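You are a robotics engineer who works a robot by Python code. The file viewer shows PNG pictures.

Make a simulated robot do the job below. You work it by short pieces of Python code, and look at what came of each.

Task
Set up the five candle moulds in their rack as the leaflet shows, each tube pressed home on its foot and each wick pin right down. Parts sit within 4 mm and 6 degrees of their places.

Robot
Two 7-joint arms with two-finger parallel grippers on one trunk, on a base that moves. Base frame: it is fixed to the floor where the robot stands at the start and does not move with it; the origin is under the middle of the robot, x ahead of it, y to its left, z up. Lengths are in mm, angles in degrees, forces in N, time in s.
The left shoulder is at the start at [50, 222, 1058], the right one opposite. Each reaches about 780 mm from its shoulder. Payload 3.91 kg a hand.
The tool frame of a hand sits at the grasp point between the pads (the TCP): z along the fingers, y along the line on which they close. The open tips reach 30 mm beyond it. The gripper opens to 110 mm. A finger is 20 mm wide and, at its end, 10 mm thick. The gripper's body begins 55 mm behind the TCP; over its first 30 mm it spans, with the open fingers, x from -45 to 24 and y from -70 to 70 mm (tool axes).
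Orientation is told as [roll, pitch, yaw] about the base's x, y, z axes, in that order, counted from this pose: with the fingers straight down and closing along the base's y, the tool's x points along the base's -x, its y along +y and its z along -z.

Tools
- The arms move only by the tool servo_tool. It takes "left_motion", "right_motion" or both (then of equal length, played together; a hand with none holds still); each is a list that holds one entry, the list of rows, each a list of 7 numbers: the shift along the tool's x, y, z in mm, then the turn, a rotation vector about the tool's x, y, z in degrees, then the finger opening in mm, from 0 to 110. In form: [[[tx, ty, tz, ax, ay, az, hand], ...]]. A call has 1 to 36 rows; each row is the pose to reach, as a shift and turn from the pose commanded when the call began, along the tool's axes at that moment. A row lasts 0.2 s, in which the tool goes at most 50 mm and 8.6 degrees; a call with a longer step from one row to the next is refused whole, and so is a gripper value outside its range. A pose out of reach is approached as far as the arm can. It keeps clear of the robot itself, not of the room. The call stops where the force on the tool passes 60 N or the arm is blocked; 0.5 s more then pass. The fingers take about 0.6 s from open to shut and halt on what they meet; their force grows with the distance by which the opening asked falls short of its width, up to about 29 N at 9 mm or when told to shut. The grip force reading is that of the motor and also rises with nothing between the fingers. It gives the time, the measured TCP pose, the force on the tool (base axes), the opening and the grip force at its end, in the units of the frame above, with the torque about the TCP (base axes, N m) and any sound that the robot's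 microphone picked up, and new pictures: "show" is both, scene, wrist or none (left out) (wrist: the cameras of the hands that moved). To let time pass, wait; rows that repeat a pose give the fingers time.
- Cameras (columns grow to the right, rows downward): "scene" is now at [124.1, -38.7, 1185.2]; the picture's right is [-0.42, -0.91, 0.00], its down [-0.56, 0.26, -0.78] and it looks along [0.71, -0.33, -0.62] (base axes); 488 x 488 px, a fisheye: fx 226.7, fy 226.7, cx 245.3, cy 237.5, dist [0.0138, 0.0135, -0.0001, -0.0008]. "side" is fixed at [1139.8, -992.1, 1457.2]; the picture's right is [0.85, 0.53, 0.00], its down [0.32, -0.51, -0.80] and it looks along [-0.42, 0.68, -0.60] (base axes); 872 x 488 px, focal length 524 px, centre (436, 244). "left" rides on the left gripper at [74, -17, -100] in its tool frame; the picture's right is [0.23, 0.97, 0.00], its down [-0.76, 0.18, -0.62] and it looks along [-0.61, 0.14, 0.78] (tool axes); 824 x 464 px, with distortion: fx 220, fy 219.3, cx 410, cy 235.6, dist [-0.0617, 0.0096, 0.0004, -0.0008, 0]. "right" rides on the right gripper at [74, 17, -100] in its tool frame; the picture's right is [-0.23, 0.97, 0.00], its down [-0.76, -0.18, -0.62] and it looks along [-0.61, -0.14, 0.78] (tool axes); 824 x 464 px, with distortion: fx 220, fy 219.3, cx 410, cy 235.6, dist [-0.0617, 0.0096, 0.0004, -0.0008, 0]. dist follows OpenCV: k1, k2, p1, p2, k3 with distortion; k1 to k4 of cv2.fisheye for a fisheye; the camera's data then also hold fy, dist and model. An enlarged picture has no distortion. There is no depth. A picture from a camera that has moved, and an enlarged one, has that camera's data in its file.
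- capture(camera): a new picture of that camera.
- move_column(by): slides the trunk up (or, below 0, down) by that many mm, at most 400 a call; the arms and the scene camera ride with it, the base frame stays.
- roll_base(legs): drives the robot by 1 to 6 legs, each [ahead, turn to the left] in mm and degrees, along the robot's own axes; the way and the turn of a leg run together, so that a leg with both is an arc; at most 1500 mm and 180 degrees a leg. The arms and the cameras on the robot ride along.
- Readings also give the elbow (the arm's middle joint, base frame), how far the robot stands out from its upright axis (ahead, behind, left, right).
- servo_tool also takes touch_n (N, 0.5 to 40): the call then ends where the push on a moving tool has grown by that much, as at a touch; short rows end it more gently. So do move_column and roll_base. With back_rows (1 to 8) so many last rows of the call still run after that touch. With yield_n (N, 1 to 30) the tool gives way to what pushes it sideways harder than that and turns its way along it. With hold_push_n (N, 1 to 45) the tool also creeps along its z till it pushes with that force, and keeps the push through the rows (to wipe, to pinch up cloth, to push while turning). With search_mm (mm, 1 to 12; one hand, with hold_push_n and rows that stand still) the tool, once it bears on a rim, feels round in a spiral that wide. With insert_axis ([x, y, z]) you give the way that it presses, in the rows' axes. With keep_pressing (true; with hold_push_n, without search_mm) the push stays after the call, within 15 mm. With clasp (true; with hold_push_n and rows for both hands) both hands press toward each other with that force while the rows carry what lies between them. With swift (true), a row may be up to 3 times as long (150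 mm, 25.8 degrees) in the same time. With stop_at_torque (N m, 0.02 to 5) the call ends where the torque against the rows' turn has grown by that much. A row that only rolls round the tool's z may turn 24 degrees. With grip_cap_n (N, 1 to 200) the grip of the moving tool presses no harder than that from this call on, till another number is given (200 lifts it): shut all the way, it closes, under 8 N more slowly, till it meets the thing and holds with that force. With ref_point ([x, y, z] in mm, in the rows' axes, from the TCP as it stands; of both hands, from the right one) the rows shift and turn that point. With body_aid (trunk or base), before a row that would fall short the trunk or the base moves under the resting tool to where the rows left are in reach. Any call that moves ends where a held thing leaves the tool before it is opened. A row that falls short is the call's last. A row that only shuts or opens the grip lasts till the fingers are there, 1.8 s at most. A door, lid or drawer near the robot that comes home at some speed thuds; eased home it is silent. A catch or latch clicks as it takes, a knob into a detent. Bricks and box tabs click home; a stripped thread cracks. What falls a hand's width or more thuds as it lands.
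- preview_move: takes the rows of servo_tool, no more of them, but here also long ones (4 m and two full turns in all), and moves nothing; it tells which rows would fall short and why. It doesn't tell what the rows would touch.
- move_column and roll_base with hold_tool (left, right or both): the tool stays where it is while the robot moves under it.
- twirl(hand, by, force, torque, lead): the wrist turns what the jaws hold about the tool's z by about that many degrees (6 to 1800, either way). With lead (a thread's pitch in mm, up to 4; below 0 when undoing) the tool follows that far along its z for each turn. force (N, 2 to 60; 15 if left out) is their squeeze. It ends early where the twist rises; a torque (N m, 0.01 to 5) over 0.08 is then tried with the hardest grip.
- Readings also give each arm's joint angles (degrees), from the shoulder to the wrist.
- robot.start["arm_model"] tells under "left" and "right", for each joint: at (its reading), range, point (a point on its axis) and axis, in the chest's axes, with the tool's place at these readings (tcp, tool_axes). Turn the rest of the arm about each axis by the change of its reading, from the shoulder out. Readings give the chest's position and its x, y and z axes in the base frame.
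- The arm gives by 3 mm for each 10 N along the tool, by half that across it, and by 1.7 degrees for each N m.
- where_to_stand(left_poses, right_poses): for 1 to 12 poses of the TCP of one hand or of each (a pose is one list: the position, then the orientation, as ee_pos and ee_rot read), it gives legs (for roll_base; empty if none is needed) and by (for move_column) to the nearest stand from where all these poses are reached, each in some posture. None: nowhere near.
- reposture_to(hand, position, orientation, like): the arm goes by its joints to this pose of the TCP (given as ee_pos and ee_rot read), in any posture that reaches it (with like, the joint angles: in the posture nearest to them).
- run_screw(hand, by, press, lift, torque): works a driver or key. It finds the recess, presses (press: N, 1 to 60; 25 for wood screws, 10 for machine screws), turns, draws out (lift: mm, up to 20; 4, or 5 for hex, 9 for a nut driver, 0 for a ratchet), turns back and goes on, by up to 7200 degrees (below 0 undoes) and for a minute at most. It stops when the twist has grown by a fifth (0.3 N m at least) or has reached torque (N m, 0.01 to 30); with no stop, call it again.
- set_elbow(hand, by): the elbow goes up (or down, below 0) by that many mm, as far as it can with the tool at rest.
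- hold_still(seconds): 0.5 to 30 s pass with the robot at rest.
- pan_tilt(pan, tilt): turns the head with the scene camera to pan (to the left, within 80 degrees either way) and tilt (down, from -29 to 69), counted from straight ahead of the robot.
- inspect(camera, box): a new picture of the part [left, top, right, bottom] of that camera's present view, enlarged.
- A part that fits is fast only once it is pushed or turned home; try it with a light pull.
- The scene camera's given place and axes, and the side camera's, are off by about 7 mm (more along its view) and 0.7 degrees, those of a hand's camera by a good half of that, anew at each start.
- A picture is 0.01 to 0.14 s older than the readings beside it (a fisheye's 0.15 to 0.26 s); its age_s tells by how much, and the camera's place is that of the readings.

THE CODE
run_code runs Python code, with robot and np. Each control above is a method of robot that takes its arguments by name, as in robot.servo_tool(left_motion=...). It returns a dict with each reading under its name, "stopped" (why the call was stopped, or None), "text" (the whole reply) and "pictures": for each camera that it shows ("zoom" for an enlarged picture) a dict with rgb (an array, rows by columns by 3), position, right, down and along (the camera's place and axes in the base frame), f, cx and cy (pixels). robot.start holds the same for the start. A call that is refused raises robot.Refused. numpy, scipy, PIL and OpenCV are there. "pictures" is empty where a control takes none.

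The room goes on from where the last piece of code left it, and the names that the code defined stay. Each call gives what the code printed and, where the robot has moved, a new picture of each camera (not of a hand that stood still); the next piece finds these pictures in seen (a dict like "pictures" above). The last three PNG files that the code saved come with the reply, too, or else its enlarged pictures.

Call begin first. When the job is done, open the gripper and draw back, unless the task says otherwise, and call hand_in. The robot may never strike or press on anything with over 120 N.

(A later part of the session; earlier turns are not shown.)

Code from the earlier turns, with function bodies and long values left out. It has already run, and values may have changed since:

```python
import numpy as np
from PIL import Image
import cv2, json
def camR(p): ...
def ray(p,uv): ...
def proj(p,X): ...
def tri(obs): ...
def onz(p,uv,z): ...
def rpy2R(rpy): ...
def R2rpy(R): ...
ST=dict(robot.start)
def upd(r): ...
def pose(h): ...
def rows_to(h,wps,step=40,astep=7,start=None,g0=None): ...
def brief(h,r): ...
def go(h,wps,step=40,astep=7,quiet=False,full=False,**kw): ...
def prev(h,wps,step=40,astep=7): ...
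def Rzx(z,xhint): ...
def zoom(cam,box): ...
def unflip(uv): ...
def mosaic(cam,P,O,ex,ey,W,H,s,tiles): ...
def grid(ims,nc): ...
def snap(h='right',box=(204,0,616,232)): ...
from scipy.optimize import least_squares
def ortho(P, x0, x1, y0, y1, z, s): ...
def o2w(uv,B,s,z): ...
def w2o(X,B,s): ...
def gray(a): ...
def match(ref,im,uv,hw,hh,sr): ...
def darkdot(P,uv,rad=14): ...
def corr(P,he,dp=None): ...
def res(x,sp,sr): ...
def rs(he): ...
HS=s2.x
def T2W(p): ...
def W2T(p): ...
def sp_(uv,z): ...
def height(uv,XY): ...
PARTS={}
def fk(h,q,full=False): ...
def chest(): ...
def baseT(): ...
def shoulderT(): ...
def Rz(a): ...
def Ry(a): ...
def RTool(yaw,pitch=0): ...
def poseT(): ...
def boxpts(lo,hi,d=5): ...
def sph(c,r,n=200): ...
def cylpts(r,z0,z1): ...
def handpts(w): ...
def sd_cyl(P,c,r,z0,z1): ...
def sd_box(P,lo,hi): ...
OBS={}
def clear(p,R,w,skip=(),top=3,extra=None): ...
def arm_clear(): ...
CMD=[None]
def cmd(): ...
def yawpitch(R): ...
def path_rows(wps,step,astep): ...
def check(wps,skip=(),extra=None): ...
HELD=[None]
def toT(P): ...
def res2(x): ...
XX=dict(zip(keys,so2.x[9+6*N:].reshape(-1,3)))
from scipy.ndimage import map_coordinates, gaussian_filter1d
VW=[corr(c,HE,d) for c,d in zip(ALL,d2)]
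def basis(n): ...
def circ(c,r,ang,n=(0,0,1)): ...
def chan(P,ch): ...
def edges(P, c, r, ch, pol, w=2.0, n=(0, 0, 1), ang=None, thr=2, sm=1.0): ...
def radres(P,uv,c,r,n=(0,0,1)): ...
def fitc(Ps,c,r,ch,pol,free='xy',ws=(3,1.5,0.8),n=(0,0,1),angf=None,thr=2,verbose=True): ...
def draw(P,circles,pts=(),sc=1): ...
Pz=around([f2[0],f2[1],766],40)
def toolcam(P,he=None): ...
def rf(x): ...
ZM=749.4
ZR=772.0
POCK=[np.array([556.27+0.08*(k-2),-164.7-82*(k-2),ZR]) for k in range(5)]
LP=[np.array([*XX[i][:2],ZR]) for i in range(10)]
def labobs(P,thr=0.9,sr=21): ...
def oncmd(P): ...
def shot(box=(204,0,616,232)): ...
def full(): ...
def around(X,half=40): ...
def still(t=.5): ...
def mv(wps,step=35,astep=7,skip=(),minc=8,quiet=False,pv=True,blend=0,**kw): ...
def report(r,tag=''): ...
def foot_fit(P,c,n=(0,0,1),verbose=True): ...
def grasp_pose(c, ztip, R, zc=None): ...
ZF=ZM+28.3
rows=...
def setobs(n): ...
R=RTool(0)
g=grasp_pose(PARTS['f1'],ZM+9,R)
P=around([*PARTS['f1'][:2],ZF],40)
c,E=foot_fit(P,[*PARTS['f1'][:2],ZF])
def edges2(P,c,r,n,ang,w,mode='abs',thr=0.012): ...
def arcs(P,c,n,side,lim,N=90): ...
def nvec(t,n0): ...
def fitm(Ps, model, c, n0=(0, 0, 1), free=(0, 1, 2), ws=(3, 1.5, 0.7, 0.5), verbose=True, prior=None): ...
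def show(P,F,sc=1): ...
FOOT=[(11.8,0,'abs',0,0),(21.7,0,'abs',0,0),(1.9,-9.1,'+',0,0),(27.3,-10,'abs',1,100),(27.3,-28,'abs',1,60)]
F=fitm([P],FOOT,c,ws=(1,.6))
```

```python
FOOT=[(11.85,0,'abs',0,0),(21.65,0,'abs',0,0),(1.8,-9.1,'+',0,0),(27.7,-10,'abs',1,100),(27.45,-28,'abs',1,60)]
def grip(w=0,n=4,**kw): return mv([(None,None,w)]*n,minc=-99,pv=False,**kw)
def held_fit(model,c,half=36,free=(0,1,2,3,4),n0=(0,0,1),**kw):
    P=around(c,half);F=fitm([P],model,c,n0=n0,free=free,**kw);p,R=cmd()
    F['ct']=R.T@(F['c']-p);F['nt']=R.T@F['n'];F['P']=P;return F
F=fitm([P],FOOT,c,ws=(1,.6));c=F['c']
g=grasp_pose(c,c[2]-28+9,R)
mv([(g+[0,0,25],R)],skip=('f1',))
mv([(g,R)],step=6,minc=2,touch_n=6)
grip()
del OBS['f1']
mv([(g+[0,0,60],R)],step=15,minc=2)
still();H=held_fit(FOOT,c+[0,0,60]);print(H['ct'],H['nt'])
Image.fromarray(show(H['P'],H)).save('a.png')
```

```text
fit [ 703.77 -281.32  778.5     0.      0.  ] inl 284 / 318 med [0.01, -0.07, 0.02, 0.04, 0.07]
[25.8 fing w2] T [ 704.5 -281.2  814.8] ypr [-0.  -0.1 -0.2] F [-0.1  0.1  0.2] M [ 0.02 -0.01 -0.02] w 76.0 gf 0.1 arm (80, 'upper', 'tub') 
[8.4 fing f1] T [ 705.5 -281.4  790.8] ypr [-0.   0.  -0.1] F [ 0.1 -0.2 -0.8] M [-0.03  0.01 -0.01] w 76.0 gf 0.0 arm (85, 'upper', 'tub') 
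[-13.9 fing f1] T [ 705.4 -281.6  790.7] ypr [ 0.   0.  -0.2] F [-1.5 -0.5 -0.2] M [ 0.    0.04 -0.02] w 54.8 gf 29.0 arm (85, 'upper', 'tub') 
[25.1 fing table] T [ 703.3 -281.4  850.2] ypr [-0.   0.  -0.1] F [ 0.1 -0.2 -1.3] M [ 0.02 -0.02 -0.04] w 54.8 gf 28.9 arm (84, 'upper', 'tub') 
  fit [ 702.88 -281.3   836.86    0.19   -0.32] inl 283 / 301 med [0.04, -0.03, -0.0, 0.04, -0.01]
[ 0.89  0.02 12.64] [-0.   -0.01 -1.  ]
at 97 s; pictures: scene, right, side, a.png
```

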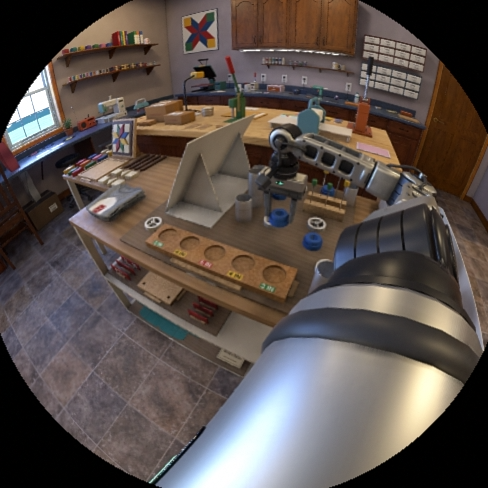

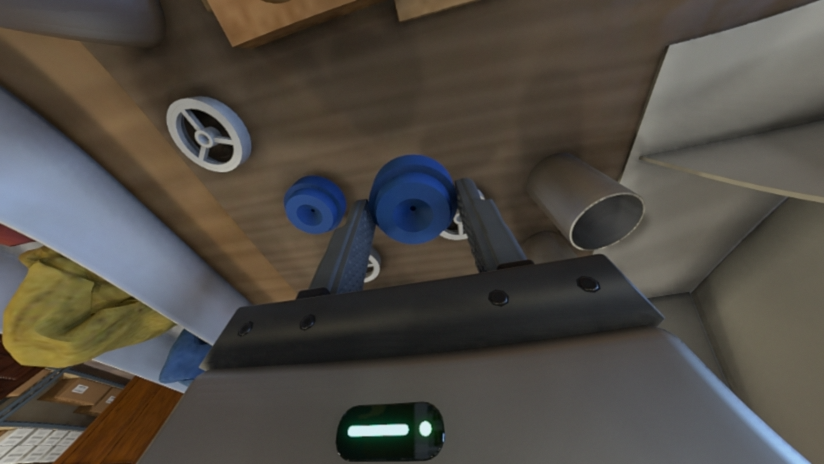

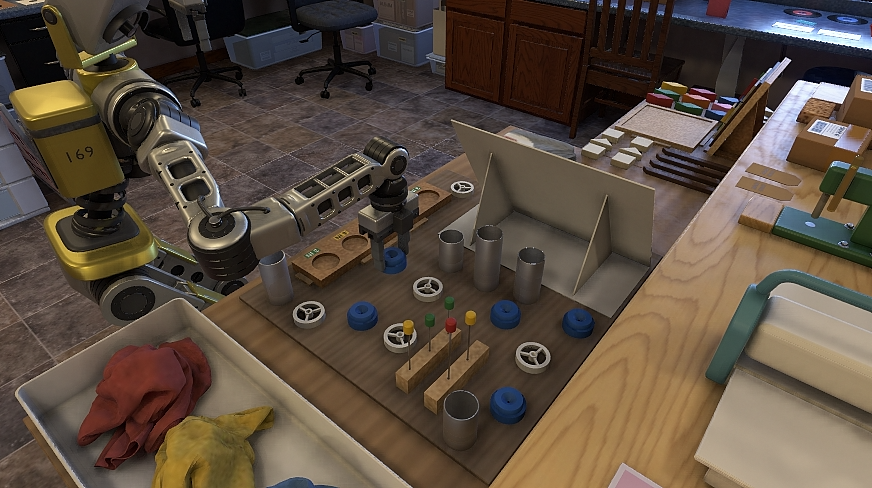

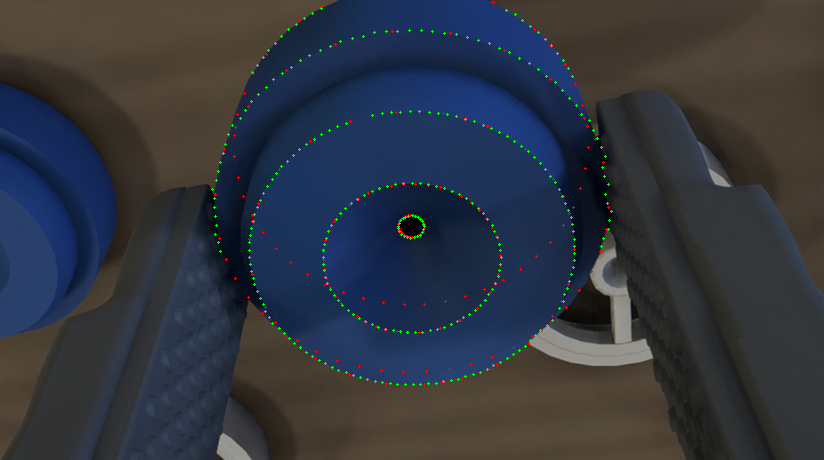

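```python
EMPTY=set(range(5))
def rack_loc(P,pockets=None,d0=(0,0,0),verbose=True,uselab=True):
    pockets=EMPTY if pockets is None else pockets
    d=np.array(d0,float);lo=labobs(P) if uselab else []
    for w in(3,1.5,.8):
        E=[(k,edges2(P,POCK[k]+d,28.45,(0,0,1),np.linspace(0,6.283,90,endpoint=False),w,'+',.02)) for k in pockets]
        E=[e for e in E if len(e[1])>15]
        def f(y):
            o=[radres(P,e,POCK[k]+y,28.45) for k,e in E]
            o+=[3*(onz(P,uv,ZR+y[2])-LP[i]-y)[:2] for i,uv,_ in lo]
            return np.concatenate(o+[y*.02])
        s_=least_squares(f,d,loss='cauchy',f_scale=.25);d=s_.x
    if verbose: print('  rack d',d.round(2),'pockets',[(k,int((abs(radres(P,e,POCK[k]+d,28.45))<.3).sum())) for k,e in E],'labs',[(i,(onz(P,uv,ZR+d[2])-LP[i]-d)[:2].round(1).tolist()) for i,uv,_ in lo])
    return d
def tcp_for(H,target,dz,R):
    # TCP so that the point of the held part dz along its axis from its reference lies at target
    return np.array(target)-R@(H['ct']+dz*H['nt'])
k=3;R=RTool(0)
HELD[0]=np.concatenate([circ(H['ct']+z*H['nt'],27.7,np.linspace(0,6.28,24),H['nt']) for z in(0,-28)])
mv([(tcp_for(H,POCK[k]+[42,0,30],-28,R),R)],step=25,blend=.3)
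still();P=shot();d=rack_loc(P);d_=rack_loc(P,uselab=False)
mv([(tcp_for(H,POCK[k]+d+[0,0,12],-28,R),R)],step=15,minc=5)
still();P2=shot();d2=rack_loc(P2,d0=d);d_=rack_loc(P2,d0=d,uselab=False)
Image.fromarray(grid([draw(Q,[(POCK[j]+dd,28.45) for j in range(5)]) for Q,dd in((P,d),(P2,d2))],2)).save('a.png')
```

```text
[29.9 held rack] T [ 598.5 -246.7  843.2] ypr [ 0.   0.  -0.2] F [ 0.8 -0.1 -0.4] M [ 0.02 -0.02  0.03] w 54.8 gf 29.2 arm (130, 'upper', 'tub') 
  rack d [-0.31  0.99 -1.79] pockets [(1, 26), (2, 89), (3, 76), (4, 90)] labs [(0, [0.1, -0.3]), (1, [0.1, -0.3]), (2, [-0.0, -0.3]), (3, [-0.0, -0.2])]
  rack d [-0.31  1.   -1.8 ] pockets [(1, 26), (2, 89), (3, 76), (4, 90)] labs []
[10.0 held rack] T [ 557.2 -246.8  822.8] ypr [-0.2  0.1  0.2] F [-0.3 -0.4 -1.2] M [ 0.02  0.   -0.02] w 54.8 gf 28.8 arm (140, 'upper', 'tA') 
  rack d [-0.72  1.69 -1.55] pockets [(1, 20), (2, 88), (3, 40), (4, 53)] labs [(0, [0.2, -0.5]), (1, [0.2, -0.4]), (2, [0.2, -0.1]), (3, [0.1, 0.0]), (4, [0.1, 0.0]), (5, [0.0, 0.2])]
  rack d [-0.75  1.68 -1.55] pockets [(1, 20), (2, 88), (3, 39), (4, 52)] labs []
at 101 s; pictures: scene, right, side, a.png
```

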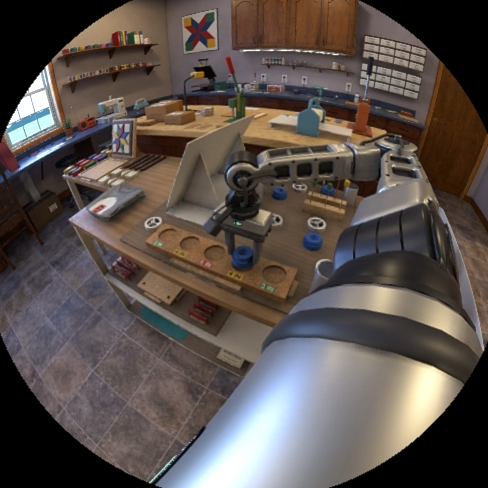

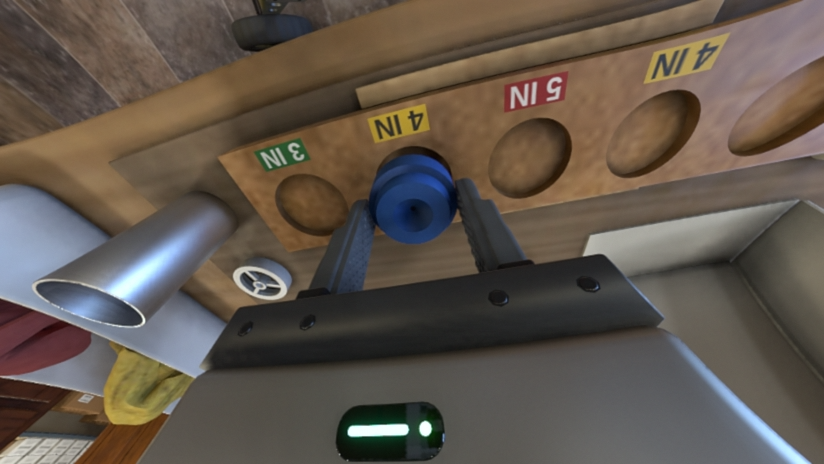

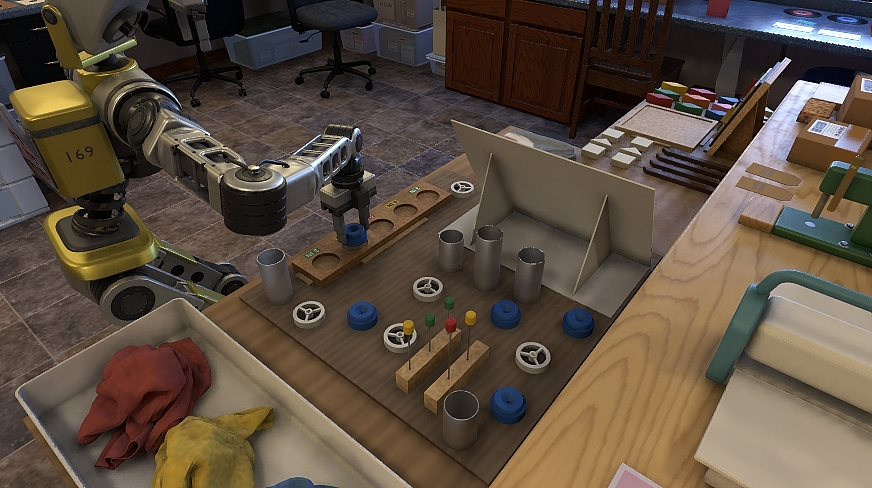

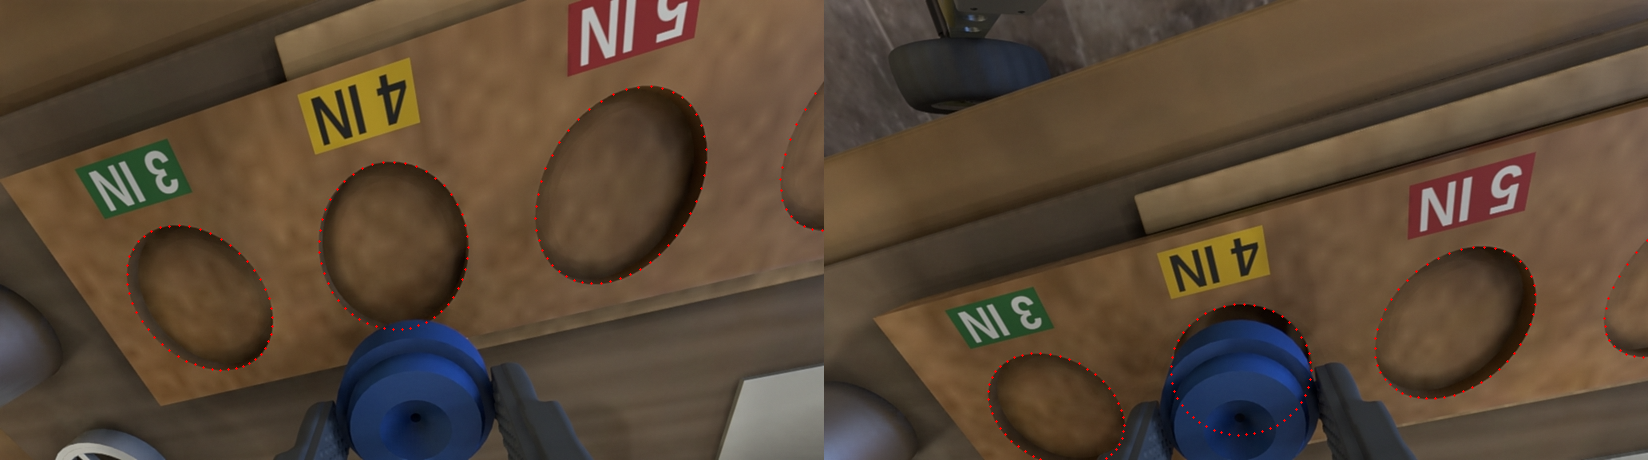

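```python
LP=[np.array([556.27+(X[0]-556.27)*1.0028,-164.7+(X[1]+164.7)*1.0028,ZR]) for X in LP]
def align_foot(H,k,R,d,h=3,n=3):
    for it in range(n):
        mv([(tcp_for(H,POCK[k]+d+[0,0,h],-28,R),R)],step=8,minc=-3,quiet=True)
        still();P=shot();d2=rack_loc(P,d0=d,verbose=False);e=d2-d;d=d2;print('  err',e.round(2))
        if np.hypot(e[0],e[1])<0.3: break
    return d
d=align_foot(H,k,R,d2)
r=mv([(tcp_for(H,POCK[k]+d+[0,0,-13],-28,R),R)],step=1.0,minc=-30,touch_n=4)
still();P=shot();d3=rack_loc(P,d0=d);H2=held_fit(FOOT,cmd()[0]+R@H['ct']);print('foot top over rack',H2['c']-POCK[k]-d3,H2['ct'],H2['t'])
```

```text
err [ 0.17 -0.16 -0.33]
[-7.9 held rack] T [ 557.6 -245.2  810.8] ypr [0.1 0.1 0.1] F [ 0.   0.  -0.2] M [-0.    0.01  0.01] w 54.8 gf 29.6 arm (140, 'fore', 'tA') ["stopped in row 7 (right hand): the force on the tool changed by as much as was asked; the commanded pose now lies on the row's line, as far along as t"]
  rack d [-1.14  0.71 -1.53] pockets [(1, 13), (2, 88), (3, 30), (4, 45)] labs [(0, [0.3, -0.1]), (1, [0.4, -0.0]), (2, [0.3, 0.1]), (3, [0.3, 0.2]), (4, [0.2, 0.1]), (5, [0.2, 0.1])]
  fit [ 555.74 -245.21  798.15    0.09   -0.33] inl 290 / 311 med [0.04, -0.03, -0.06, 0.03, -0.02]
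foot top over rack [ 0.53  0.78 27.68] [ 0.91  0.02 12.64] [ 0.09 -0.33]
at 104 s; pictures: scene, right, side, 243_zoom.png, 247_zoom.png, 248_zoom.png
```

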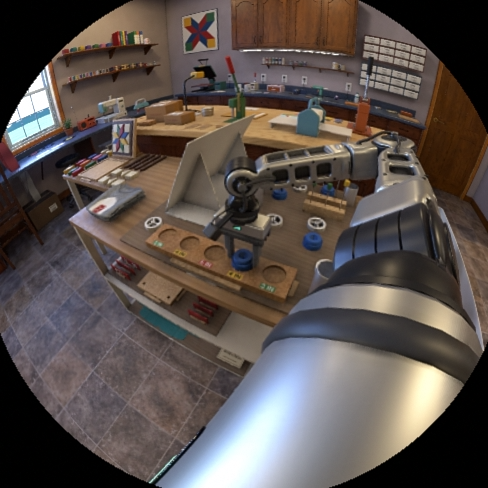

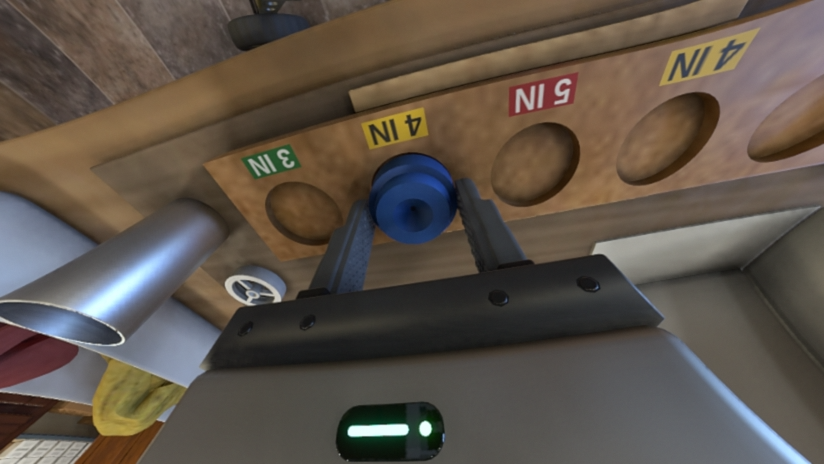

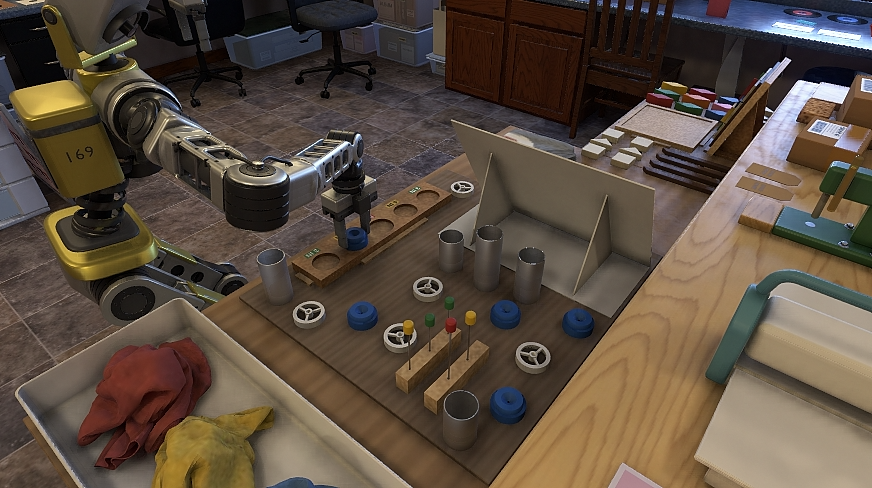

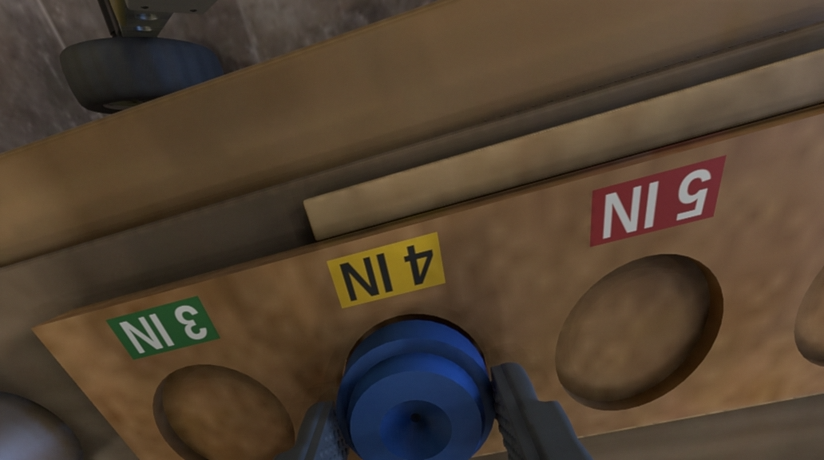

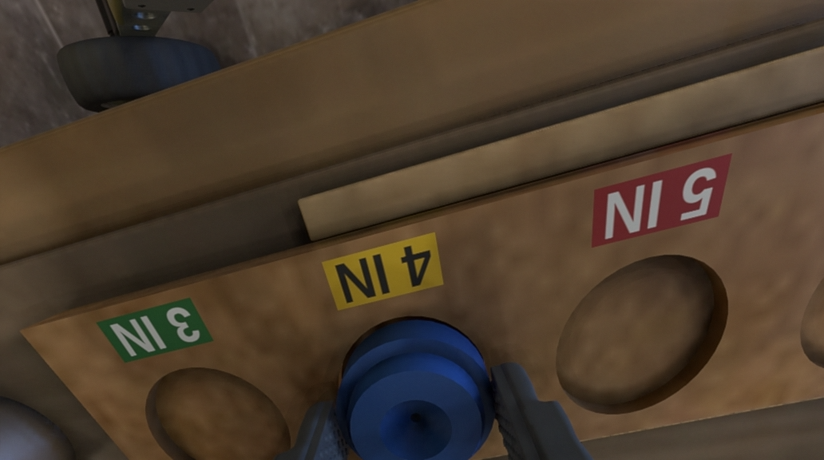

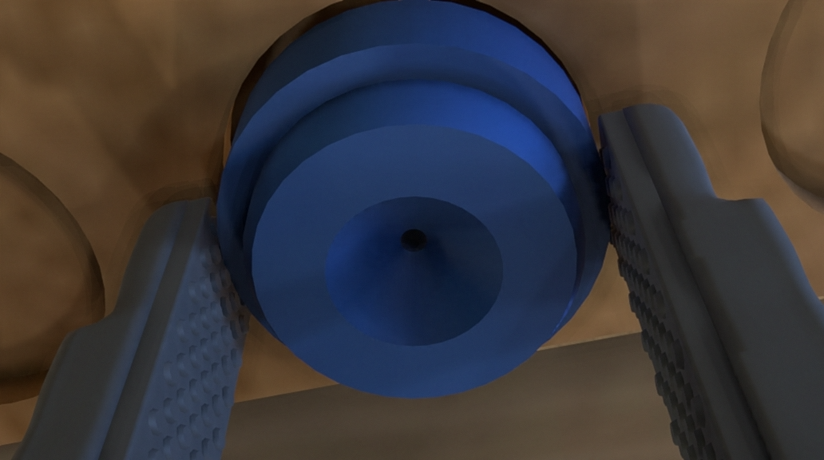

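```python
def foot_err(H,k,d):
    still();P=shot();d=rack_loc(P,d0=d,verbose=False);p,R=cmd()
    b=p+R@(H['ct']-28*H['nt']);e=b-POCK[k]-d;print('  foot bottom vs pocket top',e.round(2));return e,d
e,d=foot_err(H,k,d3)
mv([(cmd()[0]+[-e[0],-e[1],0.6],None)],minc=-30,quiet=True);e,d=foot_err(H,k,d)
r=mv([(cmd()[0]+[-e[0],-e[1],-2.5],None)],step=1.0,minc=-30,touch_n=4);e,d=foot_err(H,k,d)
print(ST['right_joint angles'])
```

```text
foot bottom vs pocket top [ 0.46  0.93 -0.32]
  foot bottom vs pocket top [0.94 0.03 0.47]
[-3.9 held rack] T [ 556.4 -247.7  809.1] ypr [0.1 0.1 0.1] F [-1.1 -0.  -0.3] M [ 0.    0.   -0.02] w 54.8 gf 29.0 arm (138, 'fore', 'tA') 
  foot bottom vs pocket top [ 0.05 -0.48 -2.12]
[-44.8, 90.9, 31.4, 124.9, -97.3, 78.5, -62.5]
at 107 s; pictures: scene, side, 251_zoom.png, 255_zoom.png, 259_zoom.png
```

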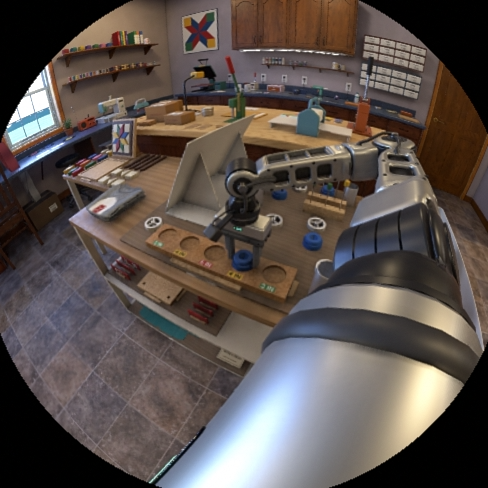

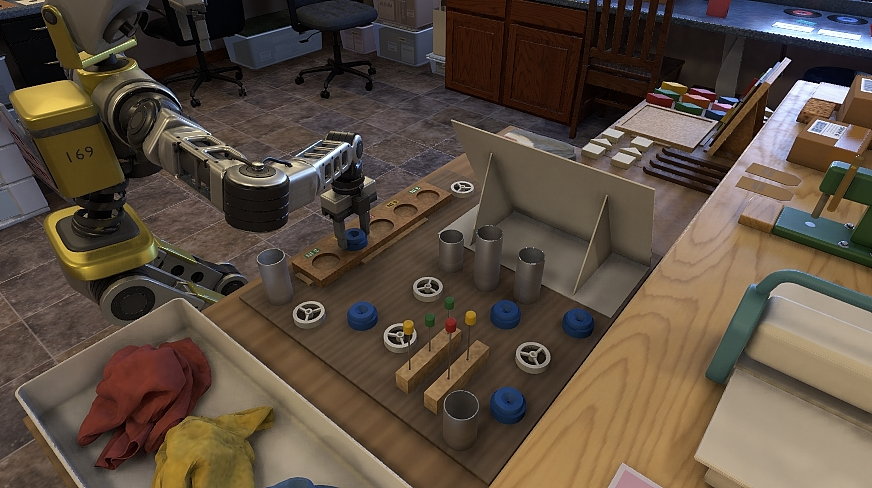

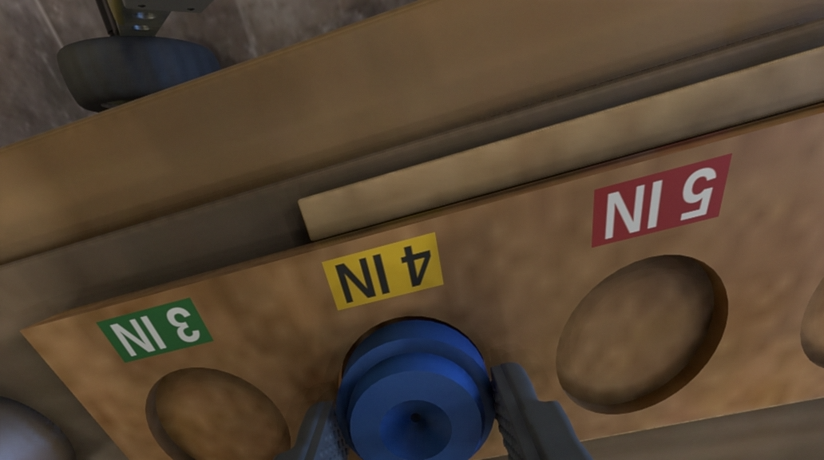

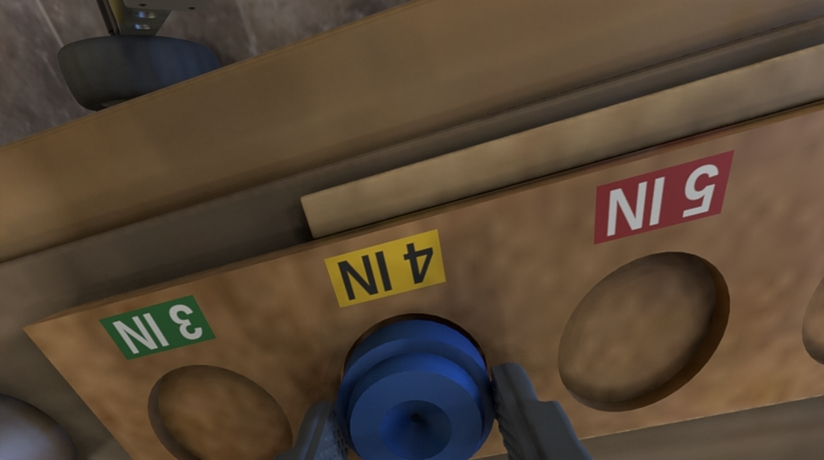

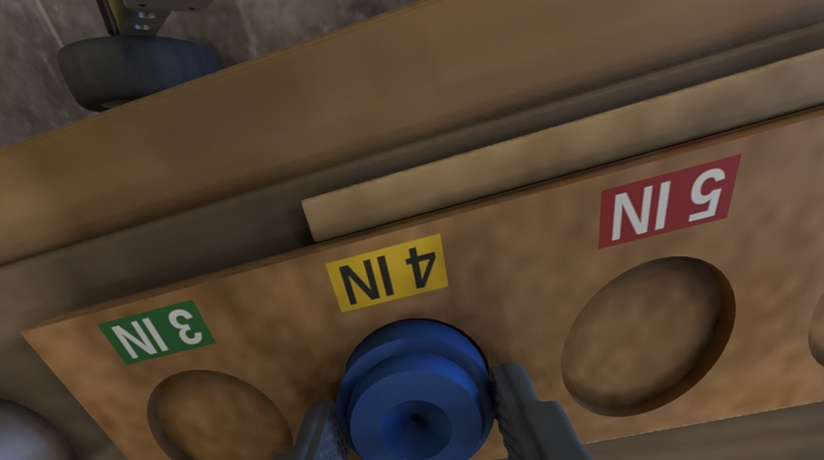

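```python
r=mv([(cmd()[0]+[0,0.3,-12],None)],step=1.0,minc=-30,touch_n=5);e,d=foot_err(H,k,d)
HELD[0]=None
grip(70)
mv([(cmd()[0]+[0,0,45],None)],step=15,minc=-3)
EMPTY.discard(k)
still();P=shot();d=rack_loc(P,d0=d);F=held_fit(FOOT,POCK[k]+d+[0,0,18]);print('foot top vs pocket',F['c']-POCK[k]-d)
OBS['m3']=(POCK[k][:2],27.7,ZR,ZR+18)
Image.fromarray(show(F['P'],F)).save('a.png')
```

```text
[-7.0 held rack] T [ 557.3 -246.8  803.7] ypr [0.1 0.1 0.1] F [0.9 0.1 0.3] M [-0.03  0.01  0.02] w 54.8 gf 28.8 arm (137, 'fore', 'tA') ["stopped in row 9 (right hand): the force on the tool changed by as much as was asked; the commanded pose now lies on the row's line, as far along as t"]
  foot bottom vs pocket top [-0.37 -0.42 -7.01]
[1.7 fing rack] T [ 557.3 -246.8  803.7] ypr [0.1 0.1 0.1] F [ 0.2 -0.4  0.4] M [ 0.01 -0.01 -0.03] w 69.6 gf 0.1 arm (137, 'fore', 'tA') 
[16.7 fing rack] T [ 556.  -246.8  848.9] ypr [0.1 0.1 0.1] F [0.4 0.2 1.2] M [-0.02  0.03  0.04] w 69.6 gf 0.0 arm (139, 'upper', 'tA') 
  rack d [-1.64  1.42 -1.44] pockets [(1, 39), (2, 88), (4, 64)] labs [(0, [0.4, 0.1]), (1, [0.3, 0.1]), (2, [0.3, 0.1]), (3, [0.3, 0.2]), (4, [0.1, 0.0]), (5, [0.1, 0.1])]
  fit [ 554.33 -245.62  791.97   -0.22   -0.1 ] inl 270 / 318 med [0.02, -0.04, 0.01, 0.05, -0.22]
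foot top vs pocket [-0.38 -0.34 21.41]
at 113 s; pictures: scene, right, side, a.png
```

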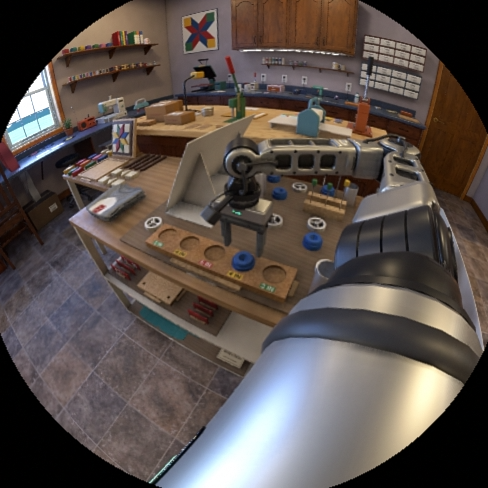

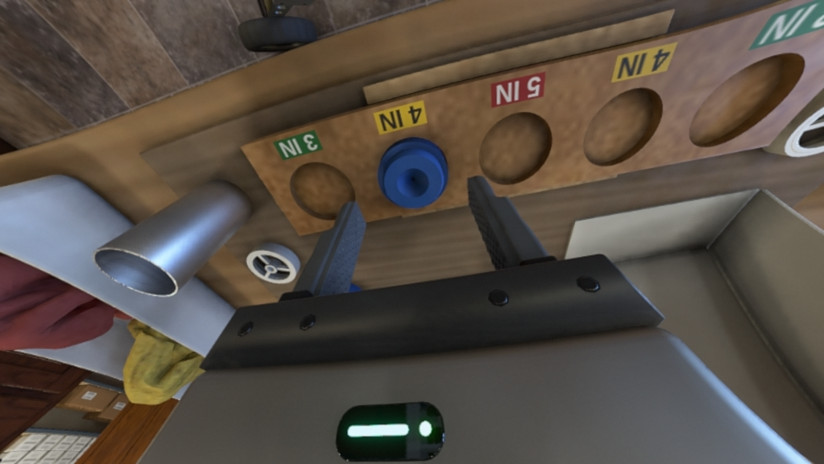

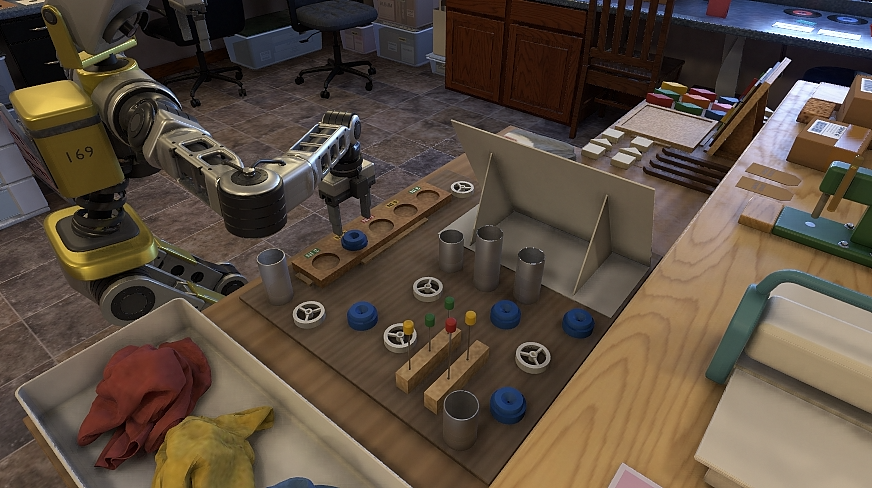

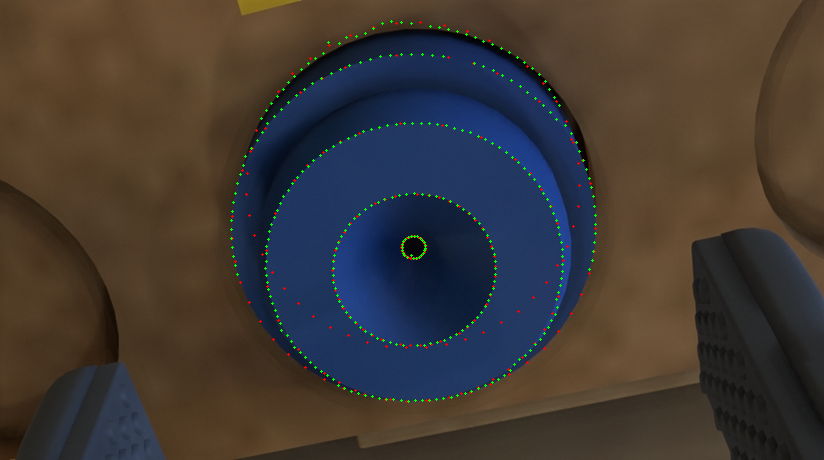

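```python
P=around(POCK[2]+d,34)
x,E=fitc([P],POCK[2]+d-[0,0,7],28.4,'lg',-1,'z',ws=(3,1.5),angf=lambda P,c:arcs(P,c,(0,0,1),-1,50),thr=.3);print('floor',x[2]-ZR-d[2])
Image.fromarray(draw(P,[(POCK[2]+d,28.45),(POCK[2]+d-[0,0,7],28.45)])).save('b.png')
def pick_foot(n,R,hover=55,via=(),w=76,back=(0,0,0)):
    g=grasp_pose(PARTS[n],ZM+9,R);off=np.array([0,0,hover])+back
    mv(list(via)+[(g+off,R,w)],step=25,blend=.3)
    still();P=around([*PARTS[n][:2],ZF],42);F=fitm([P],FOOT,[*PARTS[n][:2],ZF],ws=(6,3,1.5,.7,.5));c=F['c']
    Image.fromarray(show(P,F)).save('a.png')
    assert F['inl']>150 and abs(c[2]-ZF)<5
    PARTS[n][:2]=c[:2];setobs(n);g=grasp_pose(c,c[2]-28+8.5,R)
    mv([(g+off*.45,R)],skip=(n,),quiet=True,minc=6)
    r=mv([(g,R)],step=6,minc=2,touch_n=6);assert not r['stopped']
    r=grip();assert 52<r['right_width']<57
    del OBS[n]
    mv([(g+off,R)],step=12,minc=2)
    still();H=held_fit(FOOT,c+off);print(H['ct'],H['nt'])
    HELD[0]=np.concatenate([circ(H['ct']+z*H['nt'],27.7,np.linspace(0,6.28,24),H['nt']) for z in(0,-28)])
    return H
def place_foot(H,k,R,via=()):
    mv(list(via)+[(tcp_for(H,POCK[k]+[0,0,28],-28,R),R)],step=25,blend=.3)
    e,d=foot_err(H,k,np.zeros(3))
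    mv([(cmd()[0]-e+[0,0,5],None)],step=8,minc=-3,quiet=True);e,d=foot_err(H,k,d)
    for it in range(6):
        if e[2]<-1.5: break
        if it and e[2]<1 : mv([(cmd()[0]+[-e[0]*.7,-e[1]*.7,1.0],None)],minc=-30,quiet=True);e,d=foot_err(H,k,d)
        elif np.hypot(e[0],e[1])>.5 or e[2]>2.5: mv([(cmd()[0]-e+[0,0,1.2],None)],step=3,minc=-30,quiet=True);e,d=foot_err(H,k,d)
        r=mv([(cmd()[0]-e+[0,0,-3],None)],step=1.0,minc=-30,touch_n=4,quiet=True);e,d=foot_err(H,k,d)
    assert e[2]<-1.5
    r=mv([(cmd()[0]+[-e[0]*.5,-e[1]*.5,-10-e[2]],None)],step=1.0,minc=-30,touch_n=5);e,d=foot_err(H,k,d)
    assert e[2]<-3.5
    HELD[0]=None;grip(70,quiet=True)
    mv([(cmd()[0]+[0,0,45],None)],step=15,minc=-3);EMPTY.discard(k)
    still();P=shot();d=rack_loc(P,d0=d,verbose=False);F=held_fit(FOOT[:4],POCK[k]+d+[0,0,21]);print('foot top vs pocket',F['c']-POCK[k]-d)
    OBS['m%d'%k]=(POCK[k][:2],27.7,ZR,ZR+21.3)
    Image.fromarray(show(F['P'],F)).save('a.png')
H=pick_foot('f2',RTool(-20),via=[(cmd()[0]+[0,0,20],None)])
print(ST['right_joint angles'])
```

```text
fit [ 554.63 -163.28  761.72   28.4 ] n [25] med 0.63 inl 10
floor -8.838334228604916
[36.5 fing f2] T [ 721.  -385.   843.7] ypr [-20.   0.   0.] F [-0.9  0.2  0.3] M [-0.02  0.01  0.01] w 75.7 gf 0.0 arm (22, 'upper', 'tub') 
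  fit [ 719.25 -382.76  778.51    0.      0.  ] inl 294 / 322 med [0.01, -0.06, 0.0, 0.04, 0.08]
[9.6 fing table] T [ 720.2 -382.3  789.1] ypr [-20.    0.   -0.1] F [-0.  -0.6  0.4] M [0.01 0.   0.02] w 75.7 gf 0.0 arm (14, 'upper', 'tub') 
[-14.4 fing f2] T [ 720.1 -382.6  789.6] ypr [-20.1  -0.1   0. ] F [ 0.2 -0.1 -0.7] M [ 0.04 -0.04  0.05] w 55.0 gf 28.6 arm (14, 'upper', 'tub') 
[23.4 fing table] T [ 720.5 -383.   845.3] ypr [-20.1  -0.1  -0.1] F [-0.8 -0.  -0.1] M [ 0.02 -0.01 -0.03] w 55.0 gf 28.5 arm (24, 'upper', 'tub') 
  fit [ 718.99 -382.59  832.09    0.17   -0.14] inl 284 / 298 med [0.05, -0.03, 0.01, 0.02, 0.02]
[ 0.31  0.08 11.92] [-0. -0. -1.]
[-47.4, 54.4, 65.4, 111.3, -108.3, 109.0, -90.8]
at 121 s; pictures: scene, right, side, b.png, a.png
```

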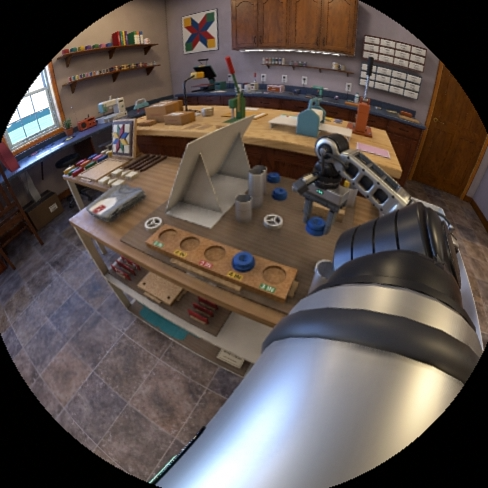

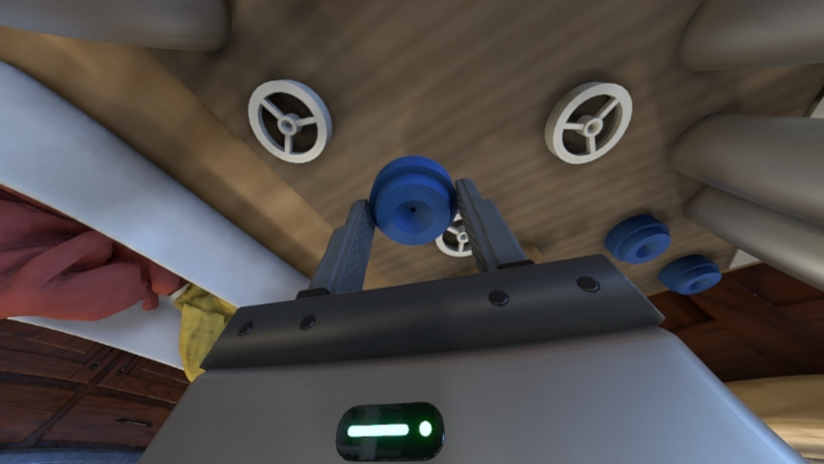

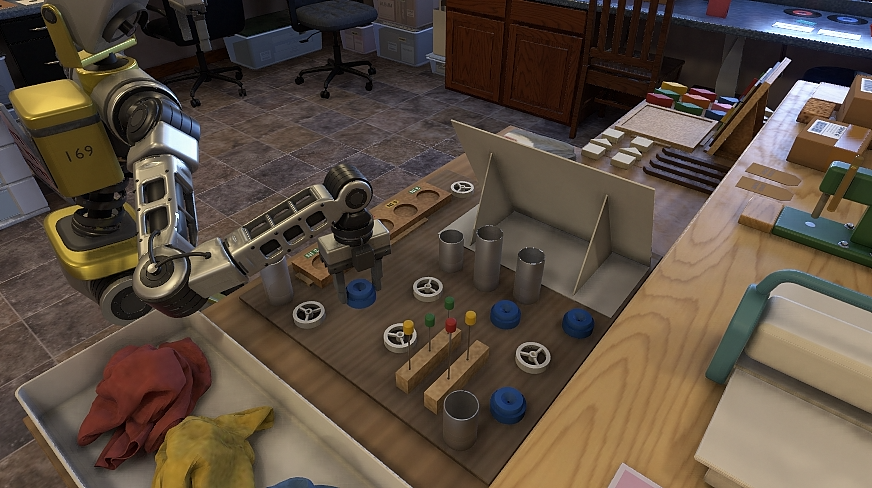

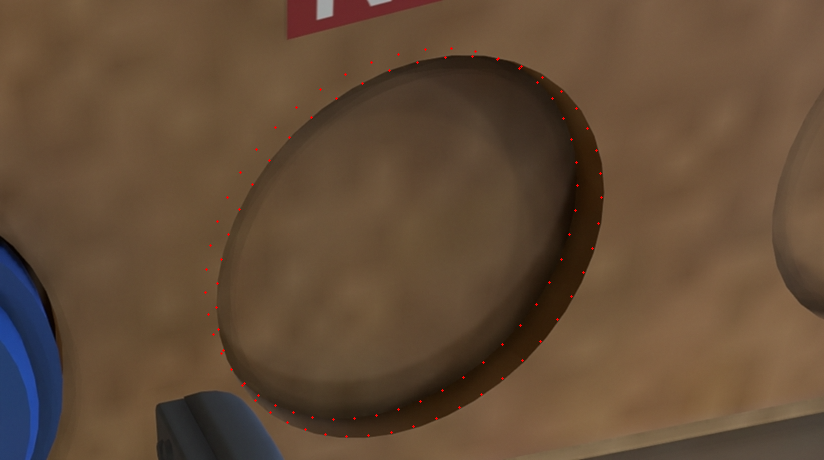

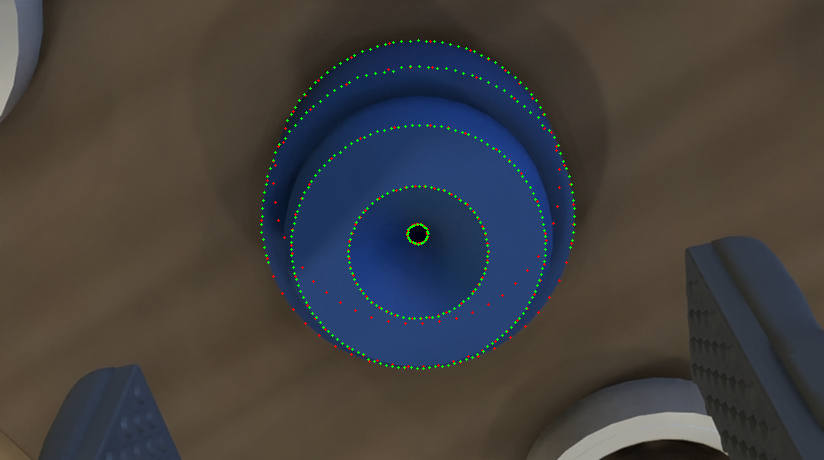

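```python
def column(by):
    r=upd(robot.move_column(by=float(by)));CMD[0]=None;report(r,'col');print('  shoulder',shoulderT().round(0));return r
column(50)
place_foot(H,4,RTool(0),via=[([650,-330,870],RTool(0))])
print(ST['right_joint angles'])
```

```text
col T [ 721.  -382.8  896.7] ypr [-20.1  -0.1  -0.1] F [ 1.   0.6 -1.5] M [ 0.04 -0.    0.02] w 55.0 gf 28.7 arm (74, 'upper', 'tub') 
  shoulder [ 373. -485. 1108.]
[27.9 held rack] T [ 555.4 -328.8  840.8] ypr [ 0.2 -0.   0.3] F [-0.6 -0.2 -1. ] M [-0.01  0.04  0.03] w 55.0 gf 29.0 arm (81, 'upper', 'tub') 
  foot bottom vs pocket top [-1.03 -1.07 30.07]
  foot bottom vs pocket top [0.36 0.21 4.4 ]
  foot bottom vs pocket top [-0.37 -0.37  0.73]
  foot bottom vs pocket top [ 0.4   0.09 -3.14]
[-10.7 held rack] T [ 556.9 -329.6  803.6] ypr [0.2 0.1 0.2] F [-0.8  0.7  0.6] M [-0.03  0.01  0.01] w 55.0 gf 29.5 arm (83, 'upper', 'tub') ["stopped in row 7 (right hand): the force on the tool changed by as much as was asked; the commanded pose now lies on the row's line, as far along as t"]
  foot bottom vs pocket top [-0.15 -0.31 -6.99]
[8.2 fing m3] T [ 557.5 -327.7  848.6] ypr [0.2 0.1 0.3] F [ 0.1  0.5 -0.5] M [-0.01  0.04  0.01] w 69.9 gf 0.0 arm (84, 'upper', 'tub') 
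  fit [ 556.35 -328.03  792.45   -0.01    0.05] inl 252 / 280 med [0.02, -0.05, -0.01, 0.04]
foot top vs pocket [-0.54  0.41 21.44]
[-46.4, 61.6, 40.1, 137.0, -110.3, 97.1, -73.0]
at 134 s; pictures: scene, right, left, side, a.png
```

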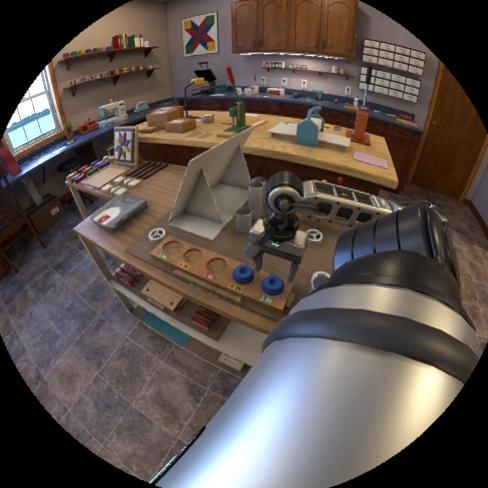

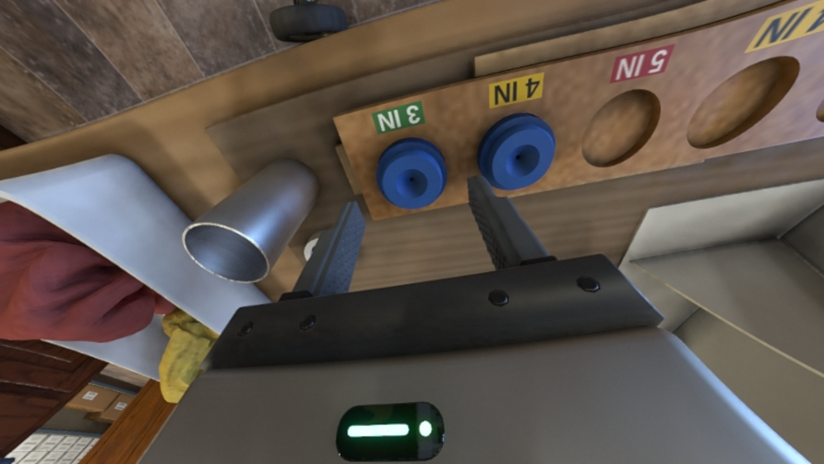

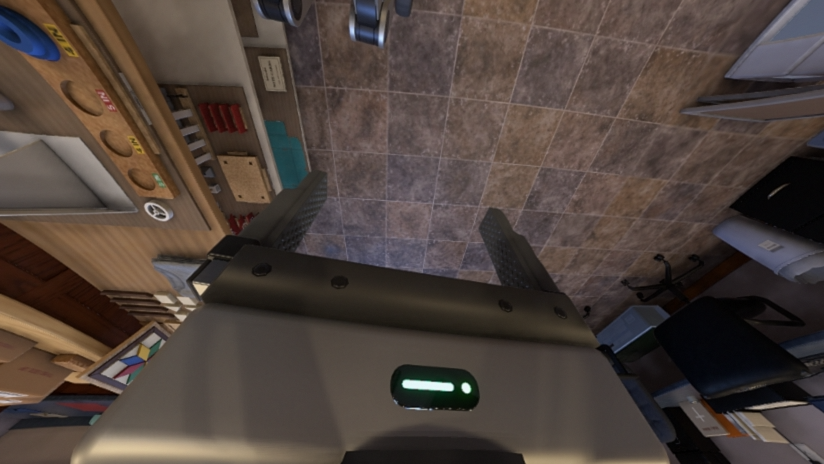

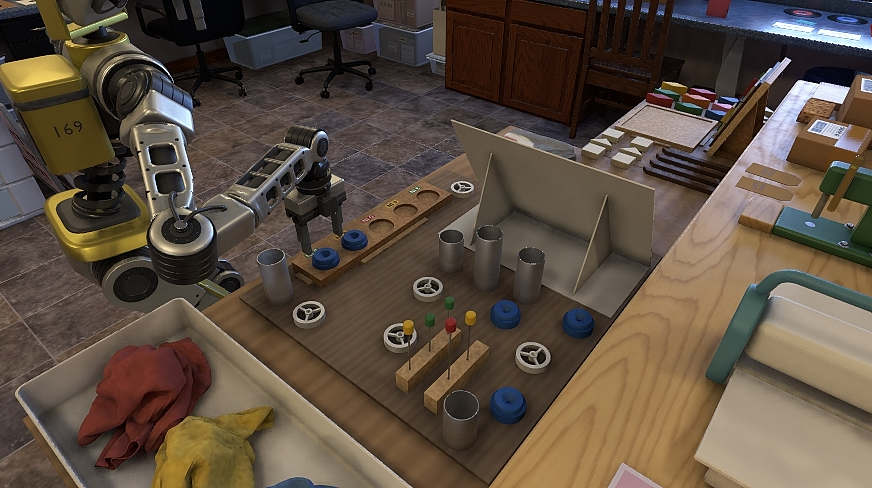

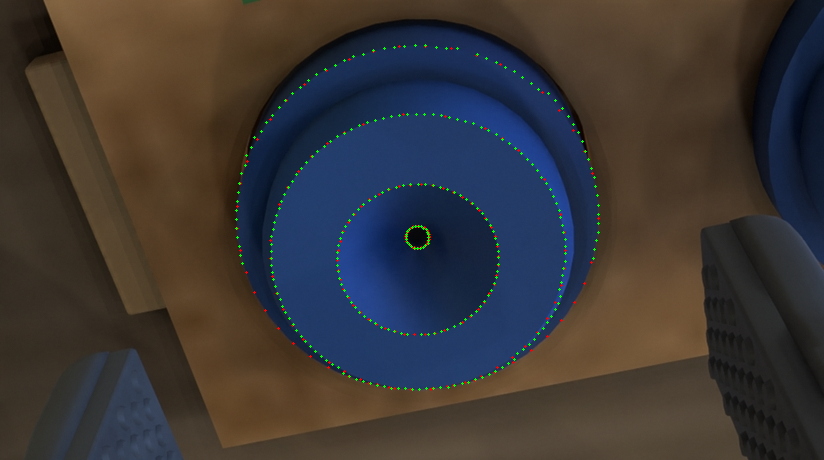

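```python
mv([([560,-320,900],None),([700,-330,1000],RTool(-60))],step=30)
r=upd(robot.set_elbow(hand='right',by=120));CMD[0]=None;print(ST['right_joint angles'],W2T(ST['right_elbow']))
column(-70)
r=upd(robot.pan_tilt(pan=-10,tilt=50));Cs=r['pictures']['scene']
Lc=robot.capture(camera='left')['pictures']['left']
print(ST['stands out'])
```

```text
[38.3 fing m4] T [ 701.  -330.1  999.4] ypr [-59.7   0.3  -0.3] F [ 0.2 -0.7  0.9] M [-0.01 -0.02 -0.02] w 69.9 gf 0.1 arm (144, 'upper', 'tub') 
[-58.1, 72.0, 82.3, 109.3, -91.2, 114.6, -37.2] [ 647.06 -587.28 1068.3 ]
col T [ 700.3 -329.6  929.8] ypr [-59.6   0.3  -0.2] F [-0.4  0.5 -0.9] M [-0.02 -0.    0.02] w 69.9 gf 0.0 arm (79, 'upper', 'tub') 
  shoulder [ 372. -486. 1040.]
[348.0, 293.0, 545.0, 582.0]
at 140 s; pictures: scene, right, left, side
```

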